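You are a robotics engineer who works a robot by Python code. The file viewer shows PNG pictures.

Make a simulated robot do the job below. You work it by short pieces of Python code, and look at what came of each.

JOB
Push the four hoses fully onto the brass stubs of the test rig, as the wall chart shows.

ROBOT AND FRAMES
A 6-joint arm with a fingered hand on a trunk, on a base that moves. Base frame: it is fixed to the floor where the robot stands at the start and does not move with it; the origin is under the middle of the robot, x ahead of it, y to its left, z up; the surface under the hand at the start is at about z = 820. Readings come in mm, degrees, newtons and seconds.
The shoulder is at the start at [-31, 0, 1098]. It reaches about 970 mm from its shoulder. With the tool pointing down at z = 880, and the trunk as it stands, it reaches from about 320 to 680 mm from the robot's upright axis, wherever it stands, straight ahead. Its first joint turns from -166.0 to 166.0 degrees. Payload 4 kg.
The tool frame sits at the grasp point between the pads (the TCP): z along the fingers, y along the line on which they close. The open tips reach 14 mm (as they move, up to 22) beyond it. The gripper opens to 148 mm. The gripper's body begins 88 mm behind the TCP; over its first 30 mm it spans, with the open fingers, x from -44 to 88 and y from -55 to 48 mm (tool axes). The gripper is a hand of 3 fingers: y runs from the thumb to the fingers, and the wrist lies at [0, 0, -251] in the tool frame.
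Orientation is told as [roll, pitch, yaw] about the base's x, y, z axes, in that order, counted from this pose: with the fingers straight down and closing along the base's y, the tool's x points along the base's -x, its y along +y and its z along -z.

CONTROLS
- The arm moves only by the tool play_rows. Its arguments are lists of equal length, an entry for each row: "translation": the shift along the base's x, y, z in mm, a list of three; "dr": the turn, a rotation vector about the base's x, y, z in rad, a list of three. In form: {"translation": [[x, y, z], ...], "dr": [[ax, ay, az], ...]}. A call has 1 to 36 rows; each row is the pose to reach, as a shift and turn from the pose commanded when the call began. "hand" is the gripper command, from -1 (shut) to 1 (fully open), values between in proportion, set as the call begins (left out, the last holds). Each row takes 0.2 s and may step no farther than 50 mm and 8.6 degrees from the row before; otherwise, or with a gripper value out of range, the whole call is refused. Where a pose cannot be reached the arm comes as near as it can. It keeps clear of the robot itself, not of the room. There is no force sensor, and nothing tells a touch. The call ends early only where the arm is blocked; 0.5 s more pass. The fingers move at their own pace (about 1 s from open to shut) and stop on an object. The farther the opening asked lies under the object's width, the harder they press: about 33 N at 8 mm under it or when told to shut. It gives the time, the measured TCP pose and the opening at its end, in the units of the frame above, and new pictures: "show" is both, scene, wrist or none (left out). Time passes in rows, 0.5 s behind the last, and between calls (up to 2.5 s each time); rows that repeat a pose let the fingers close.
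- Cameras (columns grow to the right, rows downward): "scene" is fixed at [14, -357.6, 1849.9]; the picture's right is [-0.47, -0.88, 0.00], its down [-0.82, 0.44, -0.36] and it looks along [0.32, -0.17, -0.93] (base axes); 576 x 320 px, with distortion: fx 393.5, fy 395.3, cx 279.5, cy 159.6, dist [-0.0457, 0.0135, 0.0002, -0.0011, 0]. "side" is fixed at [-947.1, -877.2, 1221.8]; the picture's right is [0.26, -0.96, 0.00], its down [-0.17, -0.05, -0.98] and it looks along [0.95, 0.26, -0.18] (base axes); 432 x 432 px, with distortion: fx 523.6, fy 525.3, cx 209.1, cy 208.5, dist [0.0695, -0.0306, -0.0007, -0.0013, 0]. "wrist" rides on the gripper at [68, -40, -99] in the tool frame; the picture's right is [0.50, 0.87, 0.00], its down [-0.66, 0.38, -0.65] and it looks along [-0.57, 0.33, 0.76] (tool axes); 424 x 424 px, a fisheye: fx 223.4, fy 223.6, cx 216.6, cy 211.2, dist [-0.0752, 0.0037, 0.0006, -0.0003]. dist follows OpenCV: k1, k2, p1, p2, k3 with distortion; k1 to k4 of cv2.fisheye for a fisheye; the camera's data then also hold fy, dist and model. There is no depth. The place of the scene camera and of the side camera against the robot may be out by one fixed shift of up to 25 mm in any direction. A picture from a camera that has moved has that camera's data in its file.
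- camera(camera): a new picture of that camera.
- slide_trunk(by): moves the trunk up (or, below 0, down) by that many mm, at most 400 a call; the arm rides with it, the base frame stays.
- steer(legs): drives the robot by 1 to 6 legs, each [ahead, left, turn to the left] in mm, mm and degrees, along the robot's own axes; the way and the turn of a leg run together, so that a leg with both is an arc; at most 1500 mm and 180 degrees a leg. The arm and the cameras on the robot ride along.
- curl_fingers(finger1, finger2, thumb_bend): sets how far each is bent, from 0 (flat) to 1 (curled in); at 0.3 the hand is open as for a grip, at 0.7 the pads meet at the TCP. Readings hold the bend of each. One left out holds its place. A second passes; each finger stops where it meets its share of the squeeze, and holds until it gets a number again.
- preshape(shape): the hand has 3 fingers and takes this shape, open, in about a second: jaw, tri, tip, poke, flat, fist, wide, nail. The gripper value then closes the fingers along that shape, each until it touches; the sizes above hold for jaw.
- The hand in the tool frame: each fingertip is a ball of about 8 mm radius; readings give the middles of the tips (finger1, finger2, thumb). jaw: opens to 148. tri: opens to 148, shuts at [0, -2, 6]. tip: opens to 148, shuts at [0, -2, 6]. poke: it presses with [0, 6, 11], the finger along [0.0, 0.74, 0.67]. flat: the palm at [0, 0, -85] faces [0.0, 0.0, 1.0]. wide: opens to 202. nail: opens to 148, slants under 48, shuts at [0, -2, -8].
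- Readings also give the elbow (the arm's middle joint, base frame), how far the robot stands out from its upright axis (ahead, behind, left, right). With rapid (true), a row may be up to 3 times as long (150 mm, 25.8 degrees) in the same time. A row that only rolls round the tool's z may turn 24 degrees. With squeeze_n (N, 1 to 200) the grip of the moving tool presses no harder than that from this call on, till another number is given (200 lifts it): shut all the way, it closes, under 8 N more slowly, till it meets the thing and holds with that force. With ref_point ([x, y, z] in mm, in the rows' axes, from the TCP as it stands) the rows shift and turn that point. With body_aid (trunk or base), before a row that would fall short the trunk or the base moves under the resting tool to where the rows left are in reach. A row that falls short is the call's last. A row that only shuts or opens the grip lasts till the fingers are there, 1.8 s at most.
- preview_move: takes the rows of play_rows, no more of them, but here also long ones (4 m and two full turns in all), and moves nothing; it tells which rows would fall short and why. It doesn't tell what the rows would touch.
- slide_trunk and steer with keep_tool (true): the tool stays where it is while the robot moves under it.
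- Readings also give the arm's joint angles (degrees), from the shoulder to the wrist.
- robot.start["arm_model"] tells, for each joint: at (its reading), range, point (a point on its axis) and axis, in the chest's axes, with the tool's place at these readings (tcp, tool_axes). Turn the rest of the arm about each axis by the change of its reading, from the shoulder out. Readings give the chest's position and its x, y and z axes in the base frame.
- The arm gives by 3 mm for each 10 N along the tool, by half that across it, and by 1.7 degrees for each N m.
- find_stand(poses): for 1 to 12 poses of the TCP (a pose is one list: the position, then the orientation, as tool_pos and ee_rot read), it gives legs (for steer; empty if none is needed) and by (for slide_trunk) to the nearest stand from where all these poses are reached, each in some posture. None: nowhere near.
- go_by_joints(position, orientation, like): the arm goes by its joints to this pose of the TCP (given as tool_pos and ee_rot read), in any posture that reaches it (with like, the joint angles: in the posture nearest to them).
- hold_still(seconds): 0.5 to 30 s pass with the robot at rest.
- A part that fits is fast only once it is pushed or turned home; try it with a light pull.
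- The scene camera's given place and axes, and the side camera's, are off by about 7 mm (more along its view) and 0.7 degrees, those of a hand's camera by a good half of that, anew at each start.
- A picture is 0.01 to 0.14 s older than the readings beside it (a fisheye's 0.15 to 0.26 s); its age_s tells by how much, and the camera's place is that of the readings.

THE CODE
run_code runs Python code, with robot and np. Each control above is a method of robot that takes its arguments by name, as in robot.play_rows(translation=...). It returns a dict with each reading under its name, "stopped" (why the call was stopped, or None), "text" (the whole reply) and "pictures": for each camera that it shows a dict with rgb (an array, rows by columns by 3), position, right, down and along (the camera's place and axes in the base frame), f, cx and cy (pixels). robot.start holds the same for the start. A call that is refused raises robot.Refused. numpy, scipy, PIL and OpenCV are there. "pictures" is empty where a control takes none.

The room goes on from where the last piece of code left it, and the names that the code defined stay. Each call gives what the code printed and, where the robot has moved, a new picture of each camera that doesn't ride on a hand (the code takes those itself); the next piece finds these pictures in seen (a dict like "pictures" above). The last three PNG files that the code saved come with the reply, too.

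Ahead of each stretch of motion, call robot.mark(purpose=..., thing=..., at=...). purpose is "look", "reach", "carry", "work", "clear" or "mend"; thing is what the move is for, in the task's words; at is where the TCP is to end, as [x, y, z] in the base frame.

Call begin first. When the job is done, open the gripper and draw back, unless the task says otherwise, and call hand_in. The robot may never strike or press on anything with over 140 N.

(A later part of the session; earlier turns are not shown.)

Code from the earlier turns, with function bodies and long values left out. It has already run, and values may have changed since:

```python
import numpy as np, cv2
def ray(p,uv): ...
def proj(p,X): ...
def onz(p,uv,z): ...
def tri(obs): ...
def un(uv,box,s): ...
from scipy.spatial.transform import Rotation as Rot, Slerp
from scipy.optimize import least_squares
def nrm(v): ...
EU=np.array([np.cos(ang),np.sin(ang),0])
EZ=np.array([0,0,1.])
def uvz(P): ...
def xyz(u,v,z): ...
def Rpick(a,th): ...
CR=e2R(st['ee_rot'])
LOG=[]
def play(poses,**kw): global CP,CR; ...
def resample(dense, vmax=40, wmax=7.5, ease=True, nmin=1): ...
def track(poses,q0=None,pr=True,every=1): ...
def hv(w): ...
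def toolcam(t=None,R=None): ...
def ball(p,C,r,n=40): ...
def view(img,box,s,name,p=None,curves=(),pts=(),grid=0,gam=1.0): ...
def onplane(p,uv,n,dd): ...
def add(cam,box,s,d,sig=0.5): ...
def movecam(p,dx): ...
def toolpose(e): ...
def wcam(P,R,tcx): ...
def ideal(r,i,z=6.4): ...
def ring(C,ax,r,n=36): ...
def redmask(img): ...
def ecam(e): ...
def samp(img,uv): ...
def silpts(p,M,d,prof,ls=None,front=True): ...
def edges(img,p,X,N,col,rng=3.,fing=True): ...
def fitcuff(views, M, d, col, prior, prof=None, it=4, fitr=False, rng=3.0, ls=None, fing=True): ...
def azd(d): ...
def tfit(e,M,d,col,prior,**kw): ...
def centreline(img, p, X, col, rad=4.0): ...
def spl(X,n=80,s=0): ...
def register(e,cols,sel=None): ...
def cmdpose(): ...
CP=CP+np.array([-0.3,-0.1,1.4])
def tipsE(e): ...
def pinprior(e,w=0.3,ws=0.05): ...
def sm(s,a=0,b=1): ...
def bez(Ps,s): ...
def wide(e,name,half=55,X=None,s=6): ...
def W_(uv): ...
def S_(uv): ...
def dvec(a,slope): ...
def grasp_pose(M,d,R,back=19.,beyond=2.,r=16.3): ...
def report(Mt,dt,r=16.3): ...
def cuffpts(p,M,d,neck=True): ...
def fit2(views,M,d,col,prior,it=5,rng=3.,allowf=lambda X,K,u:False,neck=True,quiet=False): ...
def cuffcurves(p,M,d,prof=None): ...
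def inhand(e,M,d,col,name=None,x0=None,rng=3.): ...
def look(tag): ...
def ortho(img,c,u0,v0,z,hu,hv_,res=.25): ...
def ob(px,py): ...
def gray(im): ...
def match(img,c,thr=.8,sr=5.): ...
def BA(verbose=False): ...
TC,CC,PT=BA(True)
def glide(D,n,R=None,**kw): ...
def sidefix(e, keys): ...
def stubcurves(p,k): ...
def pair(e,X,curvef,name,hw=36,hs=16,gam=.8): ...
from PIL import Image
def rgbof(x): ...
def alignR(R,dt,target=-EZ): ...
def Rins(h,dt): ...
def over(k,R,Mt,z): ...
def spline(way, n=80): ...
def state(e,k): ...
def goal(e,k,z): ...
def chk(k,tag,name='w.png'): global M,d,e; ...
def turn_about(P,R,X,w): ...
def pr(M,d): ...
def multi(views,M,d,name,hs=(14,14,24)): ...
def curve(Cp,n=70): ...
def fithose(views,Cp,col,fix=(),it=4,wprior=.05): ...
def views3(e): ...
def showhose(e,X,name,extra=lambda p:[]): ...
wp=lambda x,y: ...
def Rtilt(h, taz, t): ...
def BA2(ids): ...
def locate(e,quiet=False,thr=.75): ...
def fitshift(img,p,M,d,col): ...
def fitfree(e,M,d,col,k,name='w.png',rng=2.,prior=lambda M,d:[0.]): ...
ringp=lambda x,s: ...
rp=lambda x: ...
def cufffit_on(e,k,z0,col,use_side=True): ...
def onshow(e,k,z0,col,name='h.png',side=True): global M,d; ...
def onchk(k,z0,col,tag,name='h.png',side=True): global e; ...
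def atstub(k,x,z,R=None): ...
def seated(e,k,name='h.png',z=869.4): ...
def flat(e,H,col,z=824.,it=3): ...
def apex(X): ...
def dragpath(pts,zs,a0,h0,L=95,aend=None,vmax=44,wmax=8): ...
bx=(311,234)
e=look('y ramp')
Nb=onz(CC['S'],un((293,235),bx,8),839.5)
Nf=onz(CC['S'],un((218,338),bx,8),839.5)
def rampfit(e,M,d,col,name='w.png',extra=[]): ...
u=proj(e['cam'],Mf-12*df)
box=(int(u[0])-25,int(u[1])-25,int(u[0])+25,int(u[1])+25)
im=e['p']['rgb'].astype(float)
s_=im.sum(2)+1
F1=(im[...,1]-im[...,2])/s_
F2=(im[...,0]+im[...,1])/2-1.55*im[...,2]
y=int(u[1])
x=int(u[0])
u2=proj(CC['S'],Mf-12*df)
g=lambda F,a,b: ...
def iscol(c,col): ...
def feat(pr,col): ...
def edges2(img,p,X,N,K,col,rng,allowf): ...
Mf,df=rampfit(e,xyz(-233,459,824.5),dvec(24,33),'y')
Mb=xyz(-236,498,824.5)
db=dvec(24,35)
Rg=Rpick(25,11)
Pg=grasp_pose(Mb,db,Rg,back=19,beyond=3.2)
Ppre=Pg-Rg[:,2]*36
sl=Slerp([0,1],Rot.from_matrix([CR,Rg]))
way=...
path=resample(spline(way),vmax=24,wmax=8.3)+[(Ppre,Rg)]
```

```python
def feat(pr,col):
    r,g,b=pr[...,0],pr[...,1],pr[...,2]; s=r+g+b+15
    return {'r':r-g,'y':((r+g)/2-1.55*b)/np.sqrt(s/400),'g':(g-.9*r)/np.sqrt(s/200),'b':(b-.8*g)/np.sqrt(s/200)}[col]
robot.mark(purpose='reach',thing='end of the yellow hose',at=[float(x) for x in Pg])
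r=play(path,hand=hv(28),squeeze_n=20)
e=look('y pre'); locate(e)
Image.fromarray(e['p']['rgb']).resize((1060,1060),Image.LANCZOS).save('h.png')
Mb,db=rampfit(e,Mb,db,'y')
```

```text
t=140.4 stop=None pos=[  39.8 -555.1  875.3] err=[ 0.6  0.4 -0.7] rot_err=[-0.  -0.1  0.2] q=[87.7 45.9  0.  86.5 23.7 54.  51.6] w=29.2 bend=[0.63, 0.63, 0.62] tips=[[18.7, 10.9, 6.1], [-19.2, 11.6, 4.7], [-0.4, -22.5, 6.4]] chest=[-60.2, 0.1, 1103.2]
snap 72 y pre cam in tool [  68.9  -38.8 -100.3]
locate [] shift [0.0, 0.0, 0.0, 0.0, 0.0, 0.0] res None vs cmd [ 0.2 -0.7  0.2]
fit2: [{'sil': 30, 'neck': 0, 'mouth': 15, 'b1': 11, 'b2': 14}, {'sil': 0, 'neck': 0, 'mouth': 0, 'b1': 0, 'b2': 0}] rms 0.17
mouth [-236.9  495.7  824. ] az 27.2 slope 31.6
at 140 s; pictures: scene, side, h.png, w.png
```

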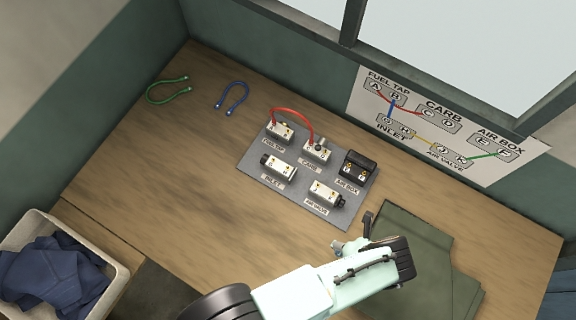

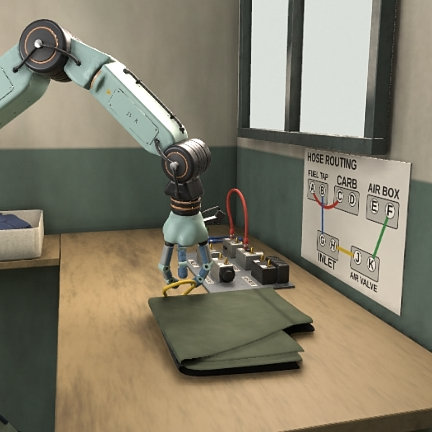

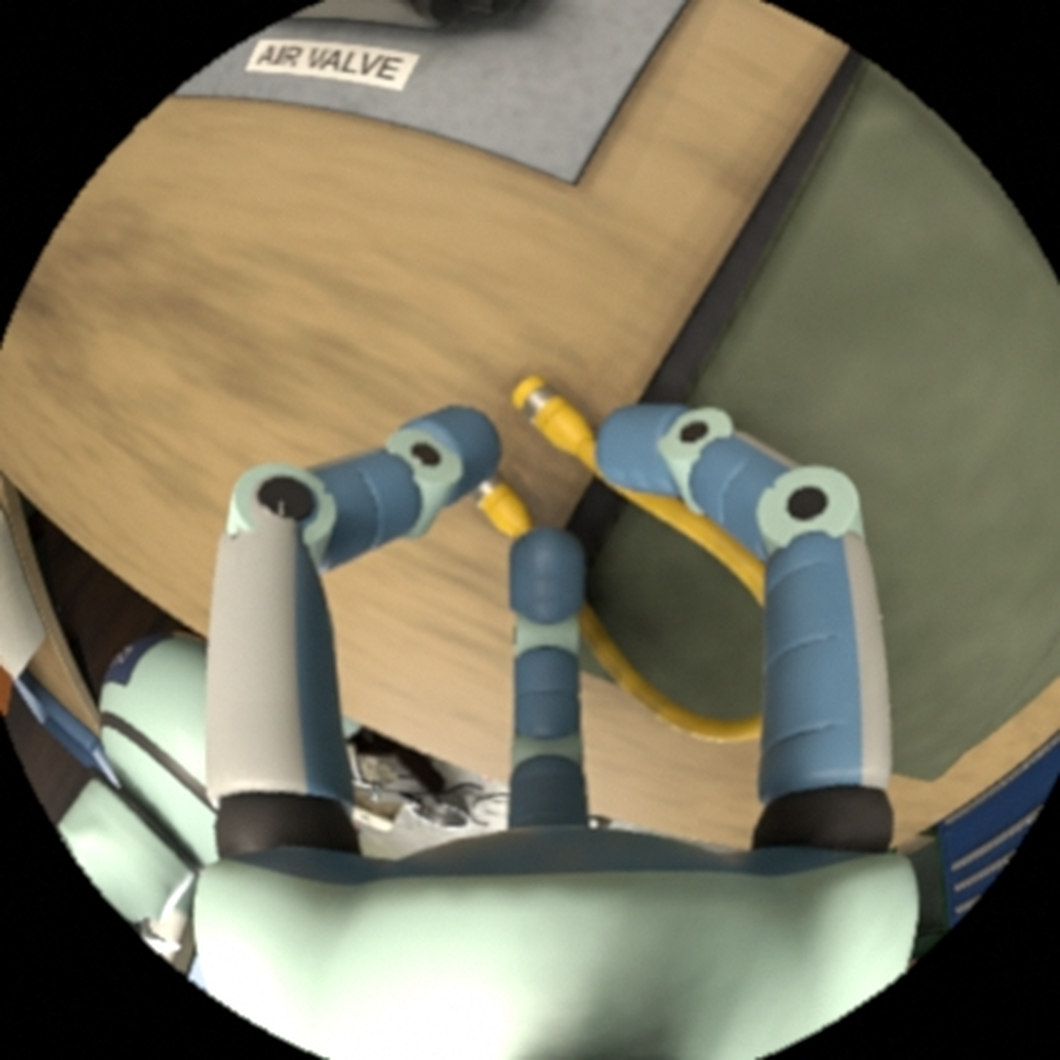

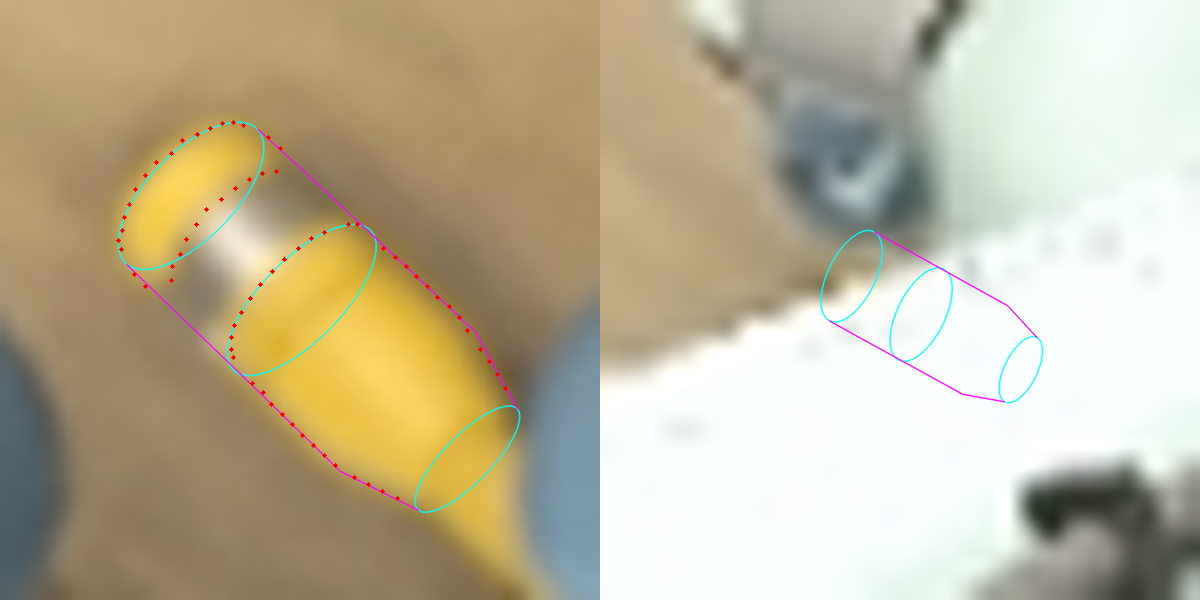

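```python
Mb,db=rampfit(e,Mb,db,'y',extra=[(LOG[71]['S']['rgb'],CC['S'])])
def onplane(p,uv,n,c): d=ray(p,uv); o=np.array(p['position']); return o+d*(c-n@o)/(n@d)
n1=np.array([.5,-.866,0]); r1=np.array([.866,.5,0])
for nm,w_ in (('distal',(692,432)),('middle',(808,503))):
    for c in (8.5,10.5):
        X=onplane(TC,wp(*w_),n1,c); print(nm,c,'r %.1f z %.1f'%(X@r1,X[2]))
print('tip r',e['tips'][0]@r1,e['tips'][0][2])
FJ=[(22,6),(33,-10),(46,-37)]
for nm,P,R in (('red',LOG[25]['CP']+[0,0,2],LOG[25]['CR']),('now13',grasp_pose(Mb,db,Rpick(27,13),21,3.2),Rpick(27,13)),('now8',grasp_pose(Mb,db,Rpick(27,8),20,3.2),Rpick(27,8))):
    print(nm,uvz(P),[[uvz(P+R@np.array([sx*.866*r_,.5*r_,z_])).round(0).tolist() for r_,z_ in FJ] for sx in (1,-1)])
```

```text
fit2: [{'sil': 30, 'neck': 0, 'mouth': 14, 'b1': 11, 'b2': 15}, {'sil': 0, 'neck': 0, 'mouth': 0, 'b1': 0, 'b2': 0}, {'sil': 25, 'neck': 0, 'mouth': 0, 'b1': 0, 'b2': 15}] rms 0.71
mouth [-236.8  495.5  823.5] az 26.7 slope 30.5
distal 8.5 r 37.8 z -10.1
distal 10.5 r 37.8 z -13.1
middle 8.5 r 51.2 z -40.9
middle 10.5 r 50.8 z -42.8
tip r 21.644199999999998 6.1
red [-241.2  447.8  841. ] [[[-251.0, 467.0, 833.0], [-260.0, 476.0, 848.0], [-272.0, 487.0, 873.0]], [[-250.0, 429.0, 833.0], [-259.0, 419.0, 848.0], [-270.0, 407.0, 873.0]]]
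now13 [-250.   494.4  839.4] [[[-261.0, 513.0, 831.0], [-270.0, 522.0, 845.0], [-284.0, 532.0, 870.0]], [[-258.0, 475.0, 831.0], [-266.0, 465.0, 845.0], [-278.0, 453.0, 870.0]]]
now8 [-248.5  494.6  838.3] [[[-260.0, 513.0, 831.0], [-268.0, 522.0, 846.0], [-279.0, 532.0, 872.0]], [[-257.0, 475.0, 831.0], [-264.0, 465.0, 846.0], [-273.0, 453.0, 872.0]]]
at 140 s; pictures: w.png
```

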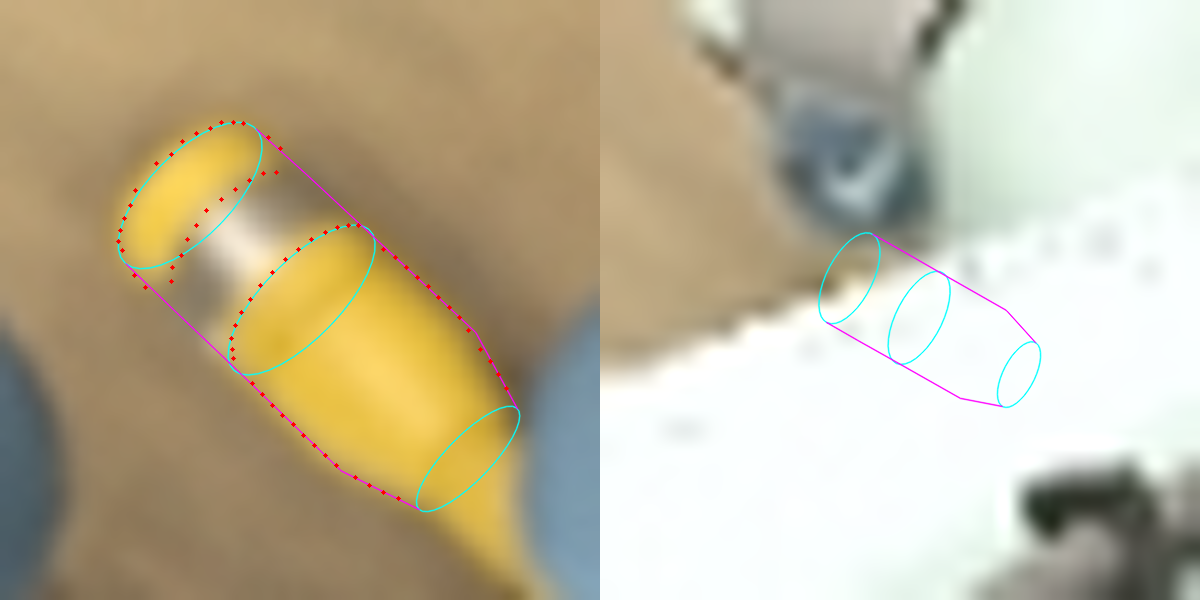

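```python
Rg=Rpick(29,10); Pg=grasp_pose(Mb,db,Rg,19.5,2.5)-(e['P']-CP)*[1,1,0]; print(uvz(Pg),[uvz(Pg+Rg@np.array(t)) for t in ((16.8,10,6),(-16.8,10,6),(0,-20,6))])
sl=Slerp([0,1],Rot.from_matrix([CR,Rg])); P0=CP.copy(); Pm=Pg+EZ*18+EU*1
path=[(P0+(Pm-P0)*.35,sl(.4).as_matrix()),(Pm,Rg),(Pg+EZ*7+EU*.5,Rg),(Pg+EZ*1,Rg),(Pg,Rg),(Pg,Rg)]
r=play(path,hand=hv(24))
e=look('y at'); locate(e)
def tipcurves(e): return [(ball(TC,t,8),2) for t in e['tips']]
Mt=e['R'].T@(Mb-e['P']); dt=e['R'].T@db
Mt,dt=inhand(e,Mt,dt,'y','h.png')
print(uvz(e['P']+e['R']@Mt),uvz(e['P']))
```

```text
[-248.1  495.1  838.9] [array([-257.6,  511.5,  831.3]), array([-256.3,  478. ,  831.3]), array([-227.4,  495.8,  836.5])]
t=142.0 stop=None pos=[  44.3 -551.   838.2] err=[ 1.1  1.1 -0.7] rot_err=[0.2 0.3 0. ] q=[86.  48.9  0.  87.3 23.1 50.  48.7] w=23.3 bend=[0.64, 0.63, 0.64] tips=[[16.8, 8.2, 6.2], [-17.1, 9.3, 6.4], [0.0, -18.5, 5.9]] chest=[-61.0, 0.9, 1101.6]
snap 73 y at cam in tool [  68.3  -40.2 -100.8]
locate [] shift [0.0, 0.0, 0.0, 0.0, 0.0, 0.0] res None vs cmd [ 1.3 -1.7 -0.2]
fit2: [{'sil': 27, 'neck': 6, 'mouth': 11, 'b1': 12, 'b2': 14}] rms 0.49
mouth [4.87, -8.71, 6.86] phi 43.5 side -2.6 back 12.2 beyond 12.3 | thumb back -6.3 dist 9.0
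[-237.2  498.6  833.5] [-246.8  493.4  838.8]
at 142 s; pictures: scene, side, h.png
```

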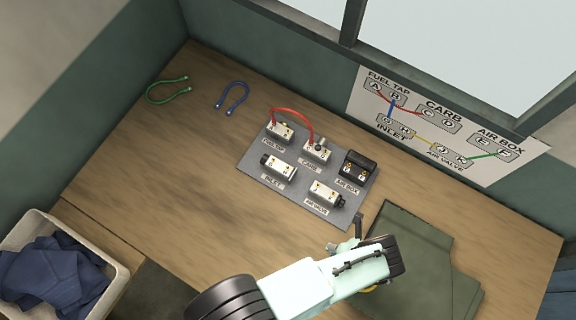

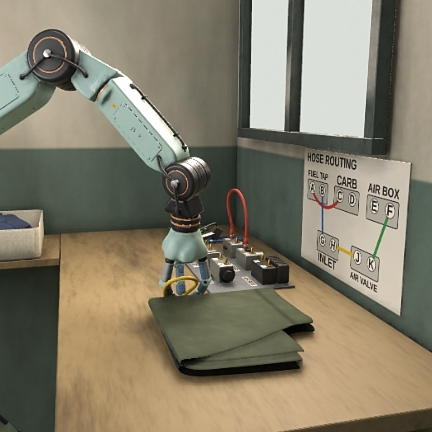

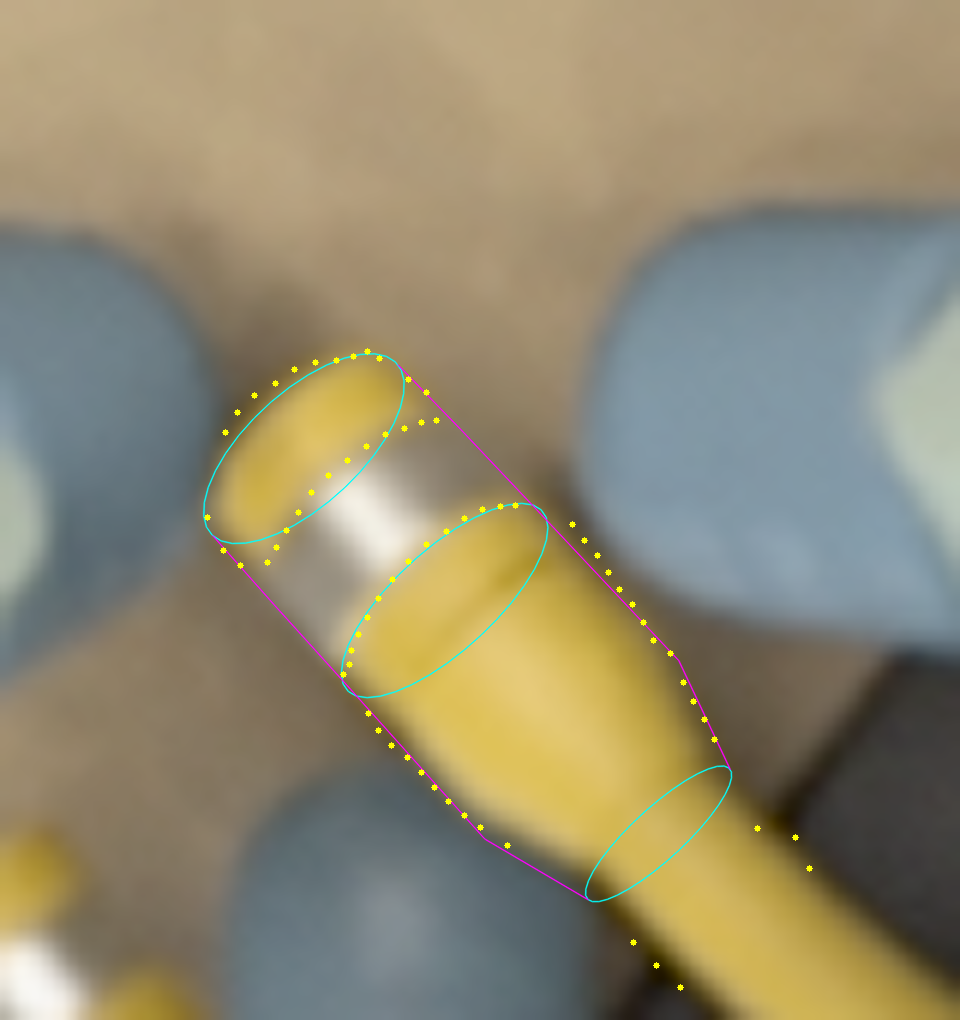

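```python
def fit2(views,M,d,col,prior,it=5,rng=3.,allowf=lambda X,K,u:False,neck=True,quiet=False,sb=.6):
    M=np.array(M,float); d=nrm(d); nv=len(views)
    for k in range(it):
        E=[];KK=[]
        for img,p in views:
            X,N,K=cuffpts(p,M,d,neck); E.append(edges2(img,p,X,N,K,col,rng if k<it-2 else 2.,allowf)); KK.append(K)
        a=nrm(np.cross(d,[.3,.5,.8])); b=np.cross(d,a)
        mk=lambda x:(M+x[:3],nrm(d+a*x[3]/30+b*x[4]/30))
        def f(x):
            Mx,dx=mk(x); r=[]
            for j,((img,p),Ev,K) in enumerate(zip(views,E,KK)):
                u=proj(p,cuffpts(p,Mx,dx,neck)[0]); r+=[((u[i]-q)@n+(x[5+j] if K[i][0] in('sil','neck','mouth') else 0))/(1. if K[i][0]=='neck' else .35) for i,q,n in Ev]
            return np.r_[r,prior(Mx,dx),x[:5]*.1,x[5:]/sb]
        s=least_squares(f,np.zeros(5+nv),loss='soft_l1'); M,d=mk(s.x)
    n=sum(map(len,E))
    if not quiet: print('fit2:',[{k:sum(K[i][0]==k for i,_,_ in Ev) for k in ('sil','neck','mouth','b1','b2')} for Ev,K in zip(E,KK)],'bias',np.round(s.x[5:],2),'rms %.2f'%(0.35*np.sqrt(np.mean(s.fun[:n]**2)) if n else -1))
    return M,d,E
def gripinfo(e,M,d):
    t=e['tips']; mid=(t[0]+t[1])/2; n=nrm(np.cross([1,0,0],d)); n=n*np.sign(n[1]); q=M-mid; qt=t[2]-M
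    print('mouth',np.round(M,1).tolist(),'phi %.1f side %.1f back %.1f beyond %.1f x %.1f| thumb back %.1f dist %.1f'%(np.degrees(np.arctan2(-d[1],d[2])),np.degrees(np.arcsin(d[0])),q@d,-q@n,(M-d*(q@d))[0]-mid[0],-qt@d,np.linalg.norm(qt-d*(qt@d))))
M,d,E=fit2([(e['p']['rgb'],e['cam'])],Mb,db,'y',lambda M,d:[(M[2]-823.8)/.05]*4+[(d[2]-db[2])/.02],allowf=lambda X,K,u:K[0]=='sil',neck=False)
print(uvz(M),azd(d),d[2]); Mt=e['R'].T@(M-e['P']); dt=e['R'].T@d; gripinfo(e,Mt,dt)
box=(185,145,265,230)
Image.fromarray(np.hstack([view(e['p']['rgb'],box,8,None,TC,cuffcurves(TC,Mt,dt),gam=.7),view(LOG[25]['p']['rgb'],box,8,None,gam=.7)])).save('h.png')
```

```text
fit2: [{'sil': 22, 'neck': 0, 'mouth': 9, 'b1': 12, 'b2': 15}] bias [1.3] rms 0.39
[-238.2  492.9  823.8] 31.170585047808597 -0.5447517566405407
mouth [-0.8, -5.9, 16.2] phi 47.3 side -1.6 back 17.5 beyond 2.7 x -0.1| thumb back -2.2 dist 16.1
at 142 s; pictures: h.png
```

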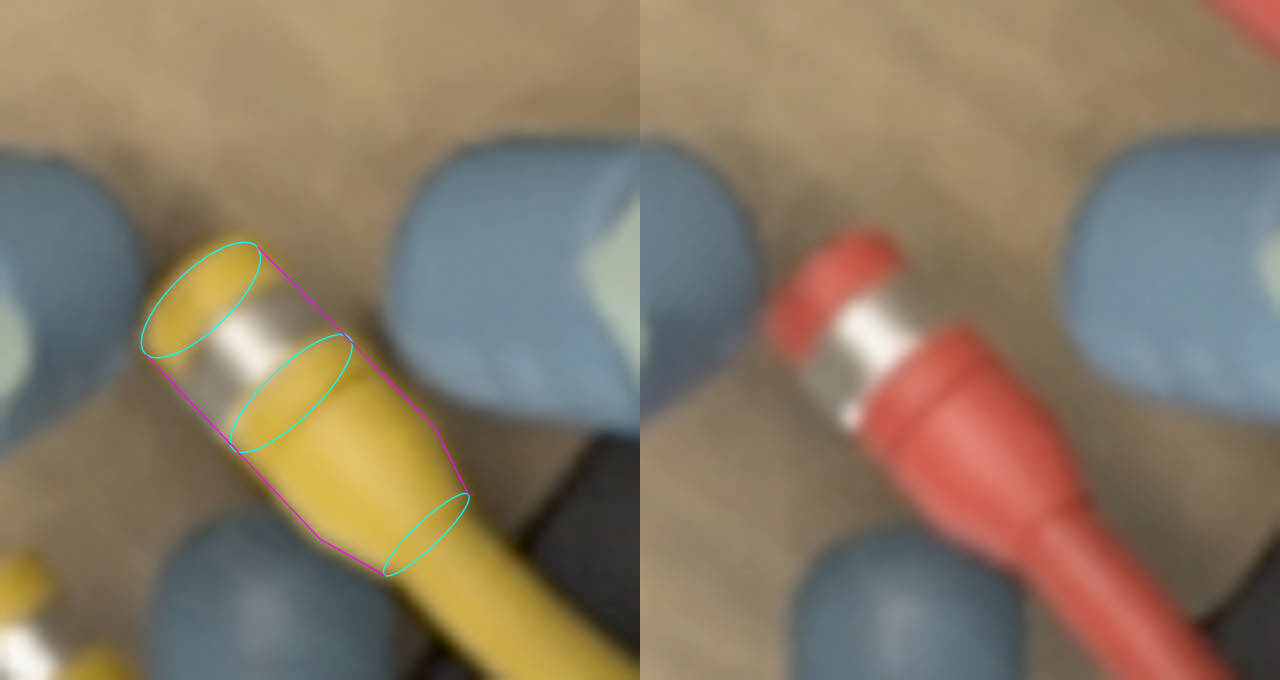

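```python
P1=CP+xyz(-1.8,0,-.8)
r=play([(P1,CR)]*3,hand=hv(8),squeeze_n=20)
e=look('y grip'); e['P'],e['R']=toolpose(e); e['cam']=ecam(e)
box=(185,145,265,230)
Image.fromarray(np.hstack([view(e['p']['rgb'],box,8,None,gam=.7),view(LOG[26]['p']['rgb'],box,8,None,gam=.7)])).save('h.png')
```

```text
t=143.4 stop=None pos=[  43.4 -551.5  838.7] err=[1.7 1.5 0.6] rot_err=[ 0.1  0.2 -0.1] q=[86.3 49.1  0.  87.2 23.4 50.  48.3] w=12.9 bend=[0.67, 0.68, 0.67] tips=[[11.7, 6.2, 4.6], [-11.6, 6.3, 5.4], [0.7, -13.2, 5.9]] chest=[-61.2, 0.7, 1101.6]
snap 74 y grip cam in tool [ 67.4 -37.8 -99.2]
at 145 s; pictures: scene, side, h.png
```

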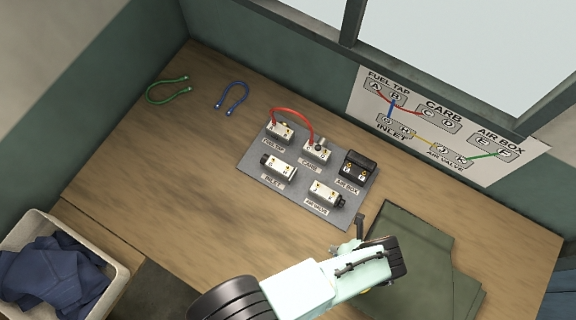

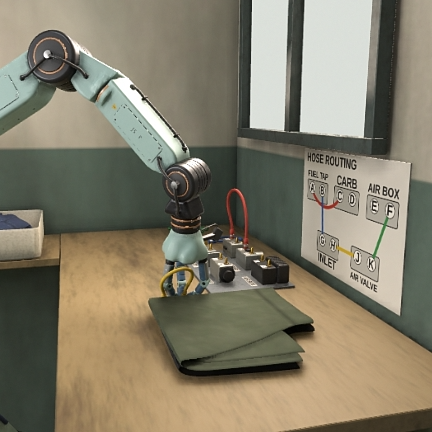

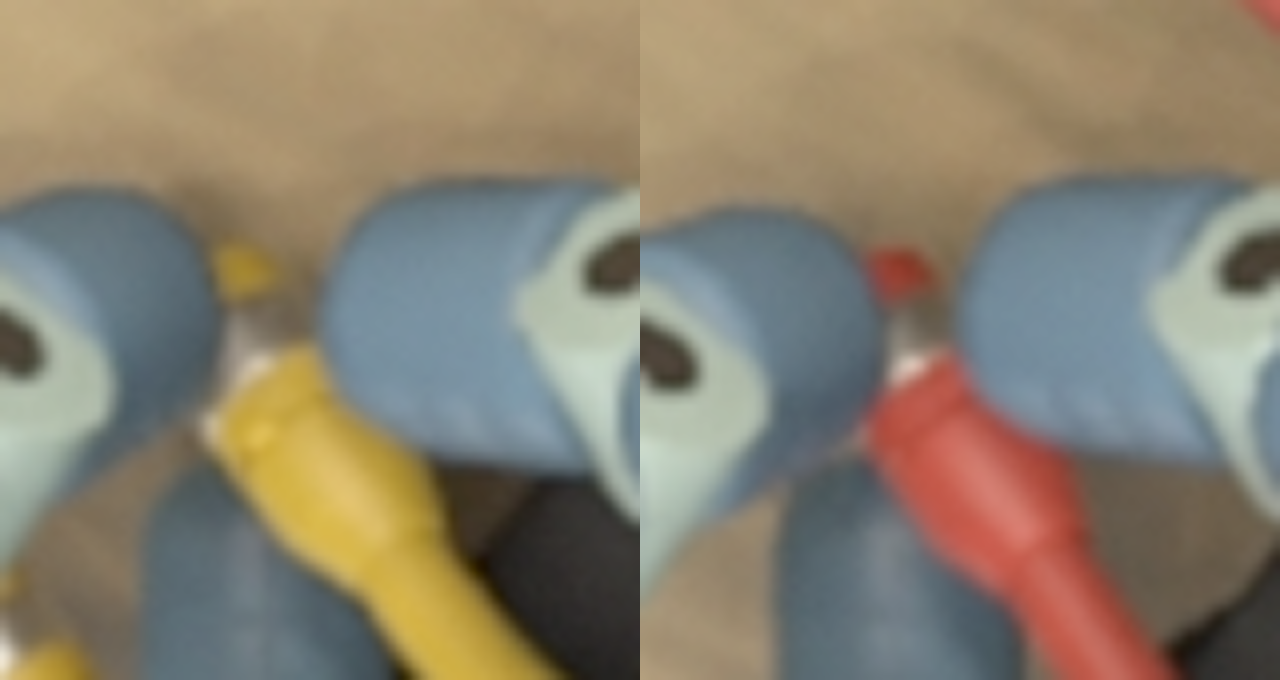

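```python
robot.mark(purpose='carry',thing='yellow hose to stub J',at=[float(x) for x in PT['J']+[0,0,30]])
P0=CP.copy(); r=play([(P0+xyz(*x),CR) for x in ((1,0,5),(4,0,18),(9,0,36),(12,0,48),(12,0,50))])
e=look('y lift2'); e['P'],e['R']=toolpose(e); e['cam']=ecam(e)
Image.fromarray(np.hstack([view(x['p']['rgb'],box,6,None,gam=.7) for x in (e,LOG[27],LOG[28])])).save('h.png')
Image.fromarray(e['p']['rgb']).resize((848,848),Image.LANCZOS).save('w.png')
wide(e,'s.png',half=45,X=xyz(-260,480,890),s=7)
```

```text
t=146.1 stop=None pos=[  52.  -547.   887.7] err=[ 0.  -0.2 -0.4] rot_err=[ 0.1  0.3 -0.1] q=[86.  43.6  0.  88.1 22.  54.2 50.8] w=10.1 bend=[0.7, 0.71, 0.73] tips=[[8.2, 1.9, 4.7], [-9.6, -1.2, 3.5], [-0.7, -2.3, 0.1]] chest=[-61.3, 0.4, 1101.6]
snap 75 y lift2 cam in tool [ 68.2 -38.8 -99.9]
S box (302, 221) s 7
D box (132, 228) s 7
at 147 s; pictures: scene, side, h.png, w.png, s.png
```

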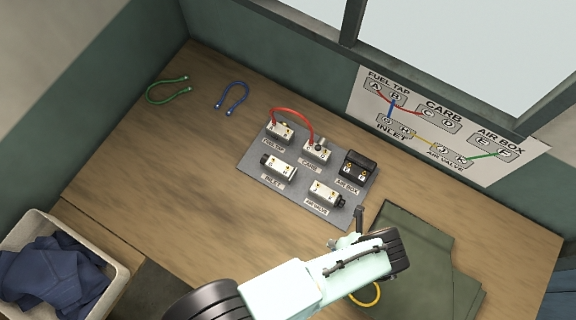

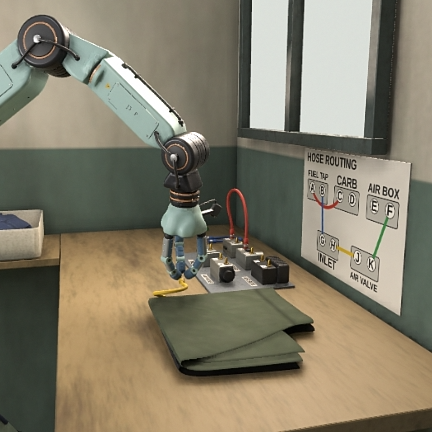

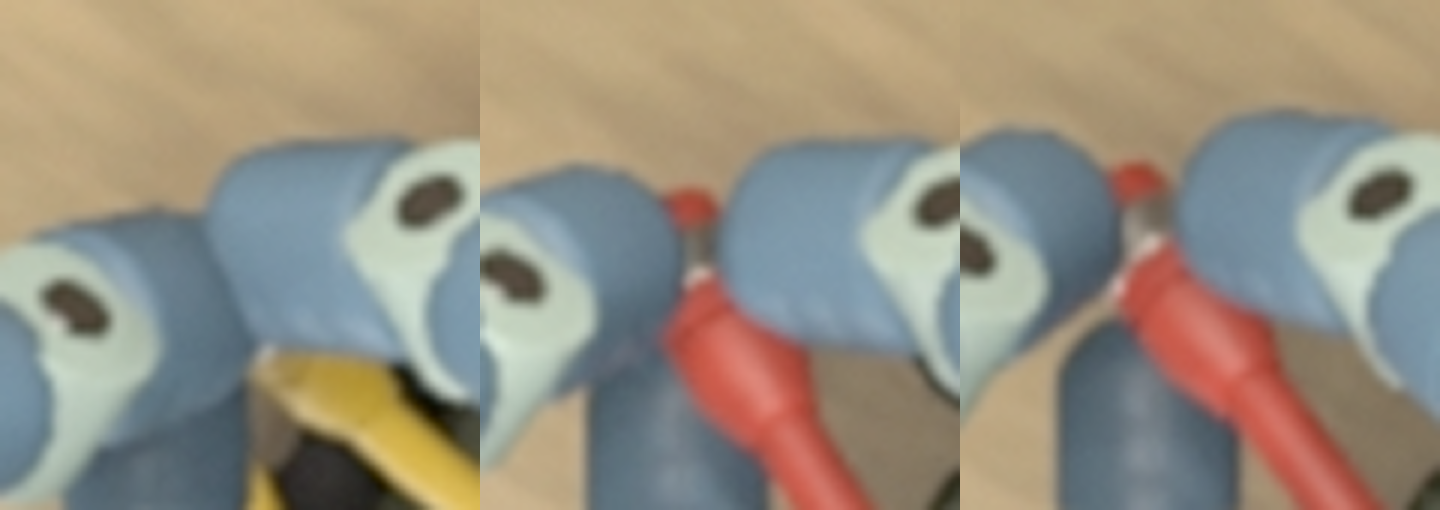

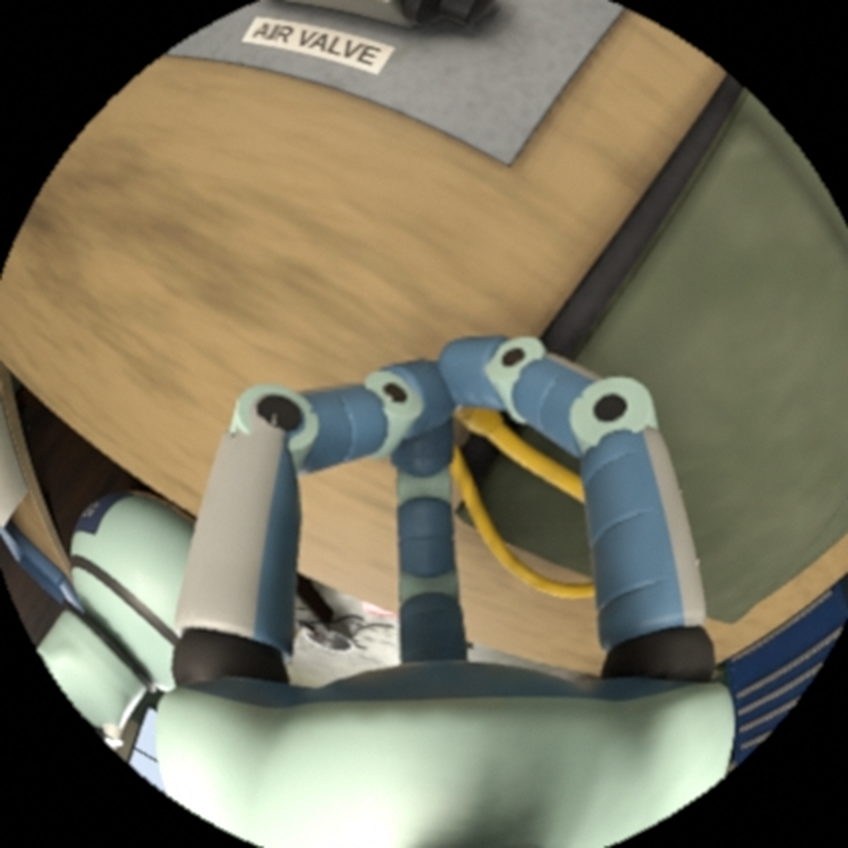

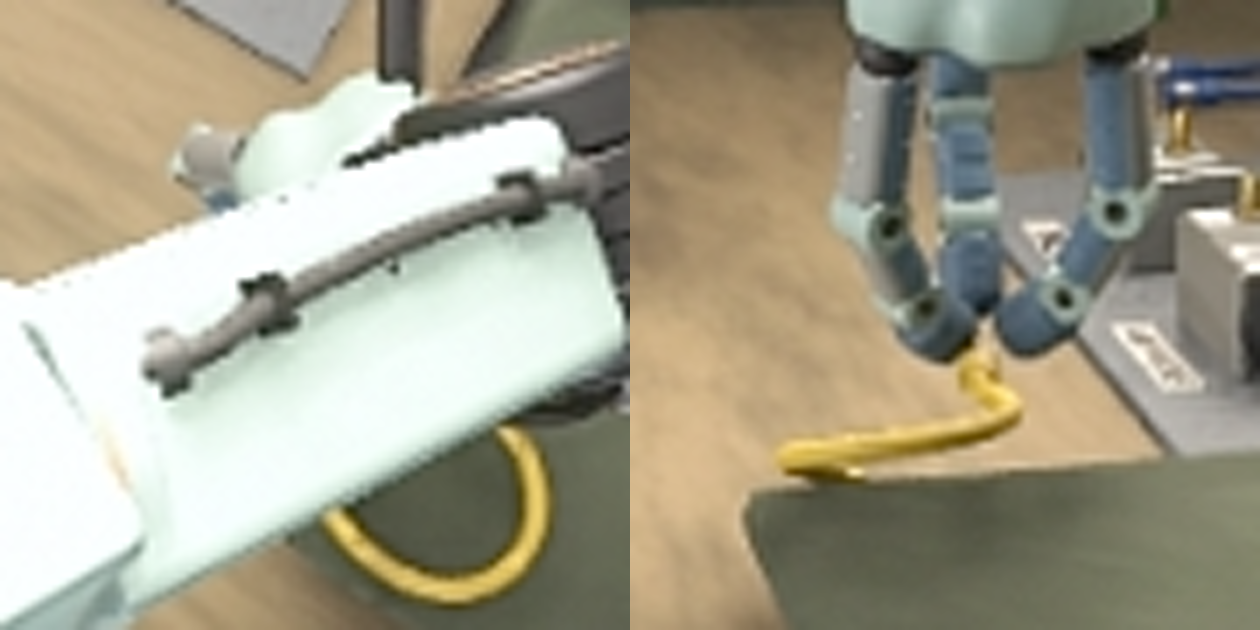

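```python
robot.mark(purpose='mend',thing='end of the yellow hose',at=[float(x) for x in Pg])
r=play([(CP-[0,0,4],CR),(CP-[0,0,8],CR),(CP-[0,0,8],CR)],hand=hv(28))
e=look('y dropped'); locate(e)
Image.fromarray(e['p']['rgb']).resize((1060,1060),Image.LANCZOS).save('w.png')
wide(e,'s.png',half=45,X=xyz(-260,480,870),s=7)
```

```text
t=148.1 stop=None pos=[  52.2 -546.6  881.1] err=[0.2 0.2 1. ] rot_err=[ 0.   0.1 -0.2] q=[85.9 44.2  0.  88.3 22.3 53.4 50.6] w=30.8 bend=[0.63, 0.6, 0.62] tips=[[18.7, 11.9, 6.4], [-24.0, 13.3, 5.8], [-0.2, -21.9, 5.7]] chest=[-61.3, 0.4, 1101.6]
snap 76 y dropped cam in tool [ 67.9 -39.5 -99.4]
locate [] shift [0.0, 0.0, 0.0, 0.0, 0.0, 0.0] res None vs cmd [ 0.2 -1.6  0.6]
S box (301, 222) s 7
D box (132, 237) s 7
at 149 s; pictures: scene, side, w.png, s.png
```

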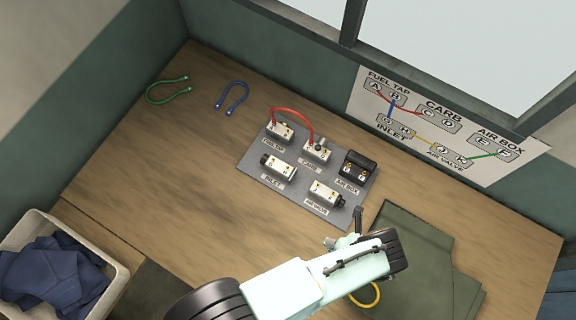

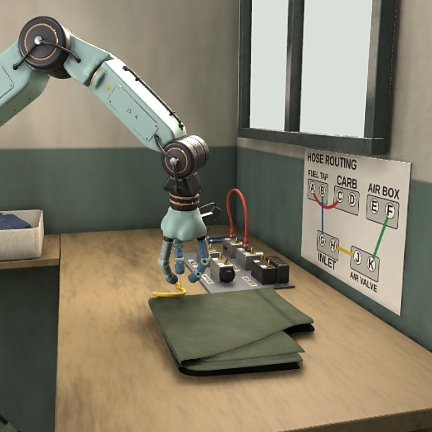

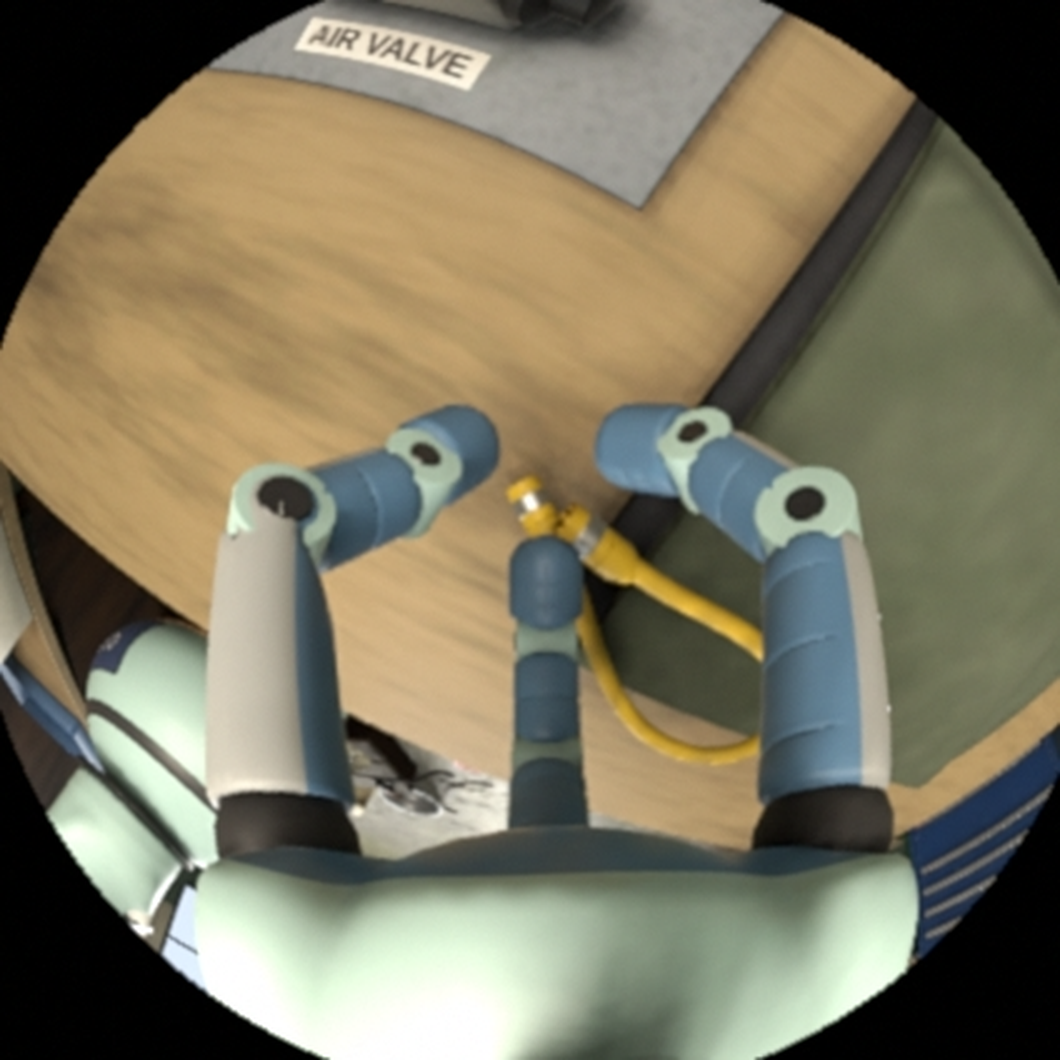

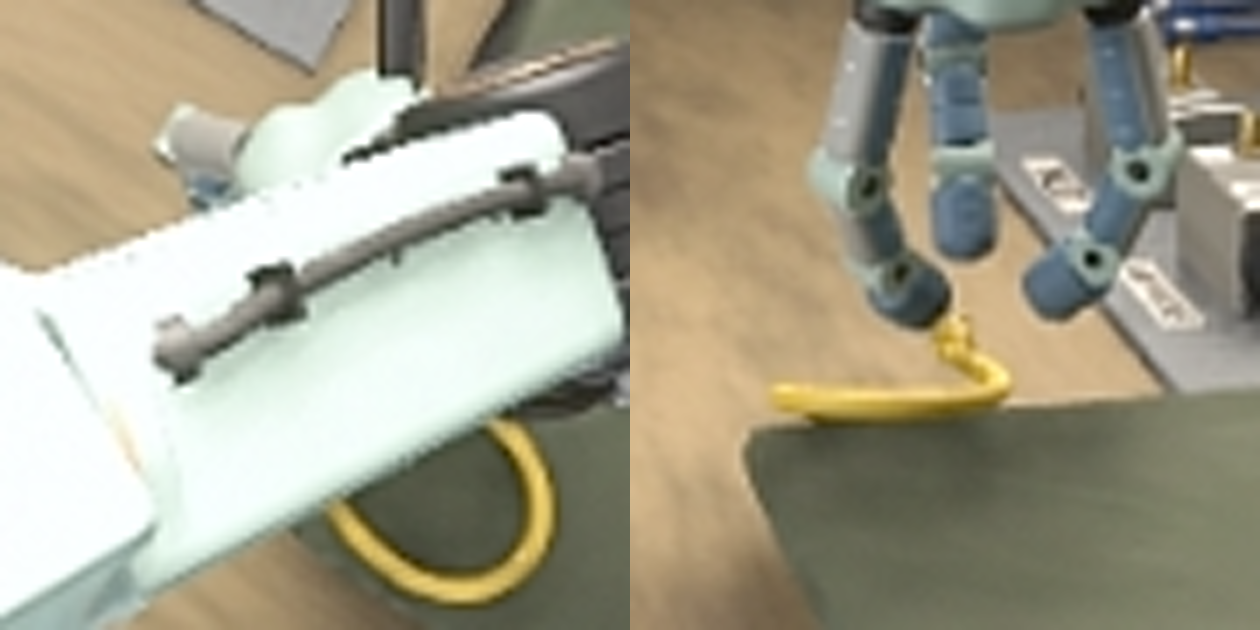

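```python
e=look('y dropped2'); locate(e)
a=view(e['p']['rgb'],(190,180,270,260),8,None,gam=.7); b=view(e['D']['rgb'],(160,268,200,308),16,None,gam=.8)
Image.fromarray(np.hstack([a,b])).save('w.png')
print([uvz(t) for t in tipsE(e)])
```

```text
snap 77 y dropped2 cam in tool [ 67.9 -39.5 -99.4]
locate [] shift [0.0, 0.0, 0.0, 0.0, 0.0, 0.0] res None vs cmd [ 0.2 -1.6  0.6]
[array([-249.1,  512.9,  872.3]), array([-248.9,  470.1,  872.7]), array([-215.2,  495.3,  878.8])]
at 149 s; pictures: w.png
```

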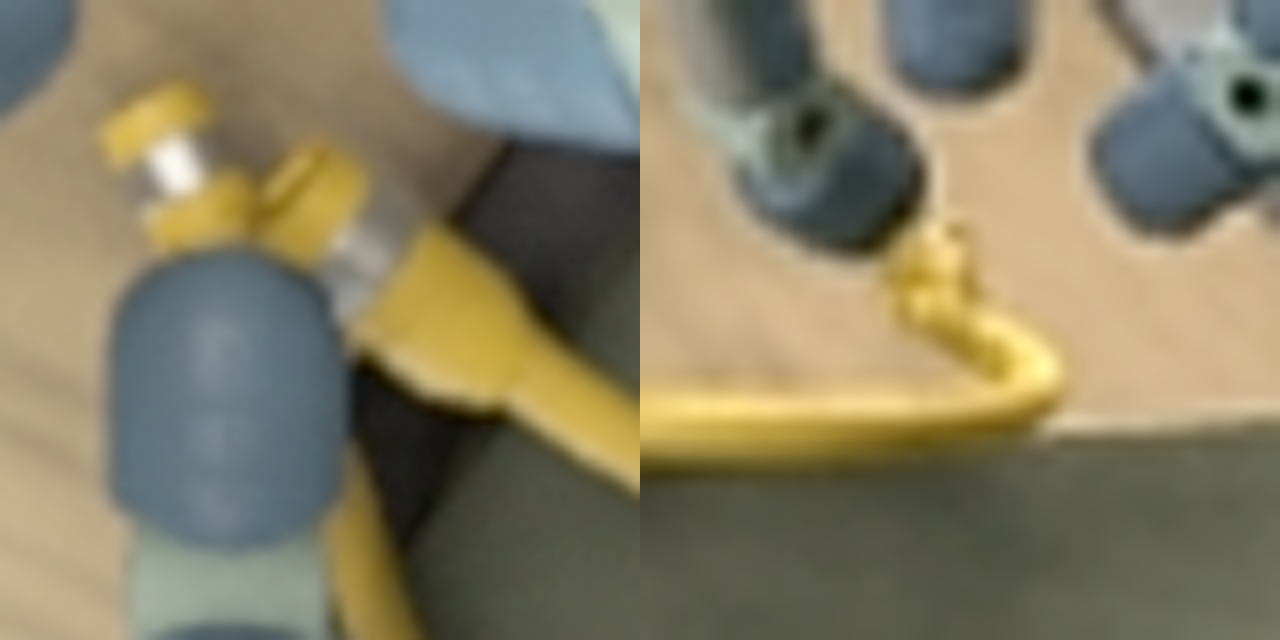

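```python
Xm,r1=tri([(e['cam'],un((285,195),(190,180),8)),(CC['D'],un((935-640,255),(160,268),16))]); Xn,r2=tri([(e['cam'],un((515,365),(190,180),8)),(CC['D'],un((950-640,312),(160,268),16))])
print(uvz(Xm),r1,uvz(Xn),r2)
M,d,E=fit2([(e['p']['rgb'],e['cam'])],Xm,nrm(Xm-Xn),'y',lambda M,d:[(M[2]-Xm[2])/.3],neck=False); print(uvz(M),azd(d),d[2], 'tool',e['R'].T@(M-e['P']))
Mf,df,E=fit2([(e['p']['rgb'],e['cam'])],onz(e['cam'],un((150,120),(190,180),8),824),dvec(5,32),'y',lambda M,d:[(M[2]-824)/.1,(d[2]+.53)/.05],neck=False); print(uvz(Mf),azd(df),df[2])
for s_ in ((330,505),(380,575),(460,597),(540,540),(545,480),(500,425)): print(uvz(onz(CC['S'],un(s_,(301,222),7),860)))
Image.fromarray(view(e['p']['rgb'],(190,180,270,260),10,None,e['cam'],cuffcurves(e['cam'],M,d)+cuffcurves(e['cam'],Mf,df),gam=.7)).save('w.png')
```

```text
[-246.6  483.7  863.2] [array([ 1.4, -1.2]), array([-0.5, -0.3])] [-272.7  480.   864.3] [array([ 1.1, -1. ]), array([-0.5, -0.2])]
fit2: [{'sil': 20, 'neck': 0, 'mouth': 8, 'b1': 12, 'b2': 11}] bias [-0.4] rms 0.36
[-245.4  482.3  863.2] 26.708895015920795 -0.011014080143607838 tool [-10.9  11.   15.9]
fit2: [{'sil': 9, 'neck': 0, 'mouth': 13, 'b1': 12, 'b2': 15}] bias [0.2] rms 0.57
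[-238.2  457.9  824. ] 15.247163293009175 -0.5687547690304517
[-293.1  429.2  860. ]
[-318.1  418.   860. ]
[-344.4  425.6  860. ]
[-359.5  455.6  860. ]
[-352.3  473.7  860. ]
[-331.   481.9  860. ]
at 149 s; pictures: w.png
```

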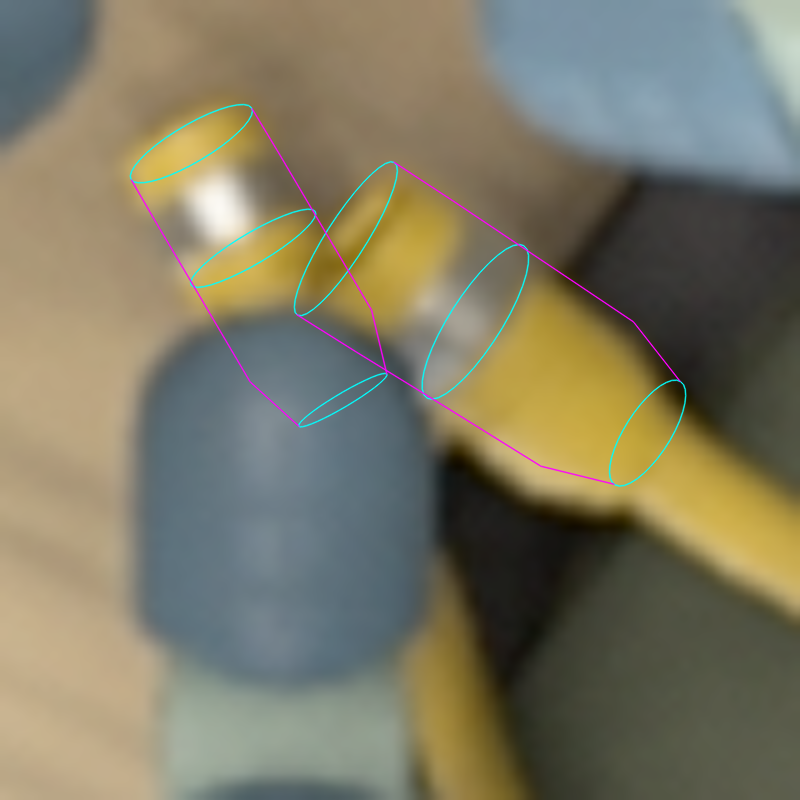

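```python
P0=CP.copy(); r=play([(P0+xyz(*x),CR) for x in ((3,3,-4),(9,9,-14),(13,13,-26),(14,14,-32),(14,14,-32))])
e=look('y dropped3'); locate(e)
Image.fromarray(view(e['p']['rgb'],(170,150,320,300),7,None,gam=.7)).save('w.png')
wide(e,'s.png',half=45,X=xyz(-260,480,870),s=7)
print([uvz(t) for t in tipsE(e)])
```

```text
t=150.3 stop=None pos=[  70.9 -552.9  849.2] err=[-0.3 -1.3  1.1] rot_err=[-0.   0.2 -0.1] q=[83.6 47.8  0.  86.7 23.2 50.9 51.6] w=29.0 bend=[0.63, 0.62, 0.62] tips=[[18.7, 11.9, 6.4], [-19.3, 10.9, 5.0], [-0.2, -21.9, 5.7]] chest=[-61.3, 0.4, 1101.6]
snap 78 y dropped3 cam in tool [ 67.9 -40.1 -99.6]
locate [] shift [0.0, 0.0, 0.0, 0.0, 0.0, 0.0] res None vs cmd [-0.6 -1.   0.9]
S box (301, 222) s 7
D box (132, 237) s 7
[array([-235.9,  527.5,  840.7]), array([-233.7,  489.5,  842.3]), array([-202. ,  509.9,  847.2])]
at 150 s; pictures: scene, side, w.png, s.png
```

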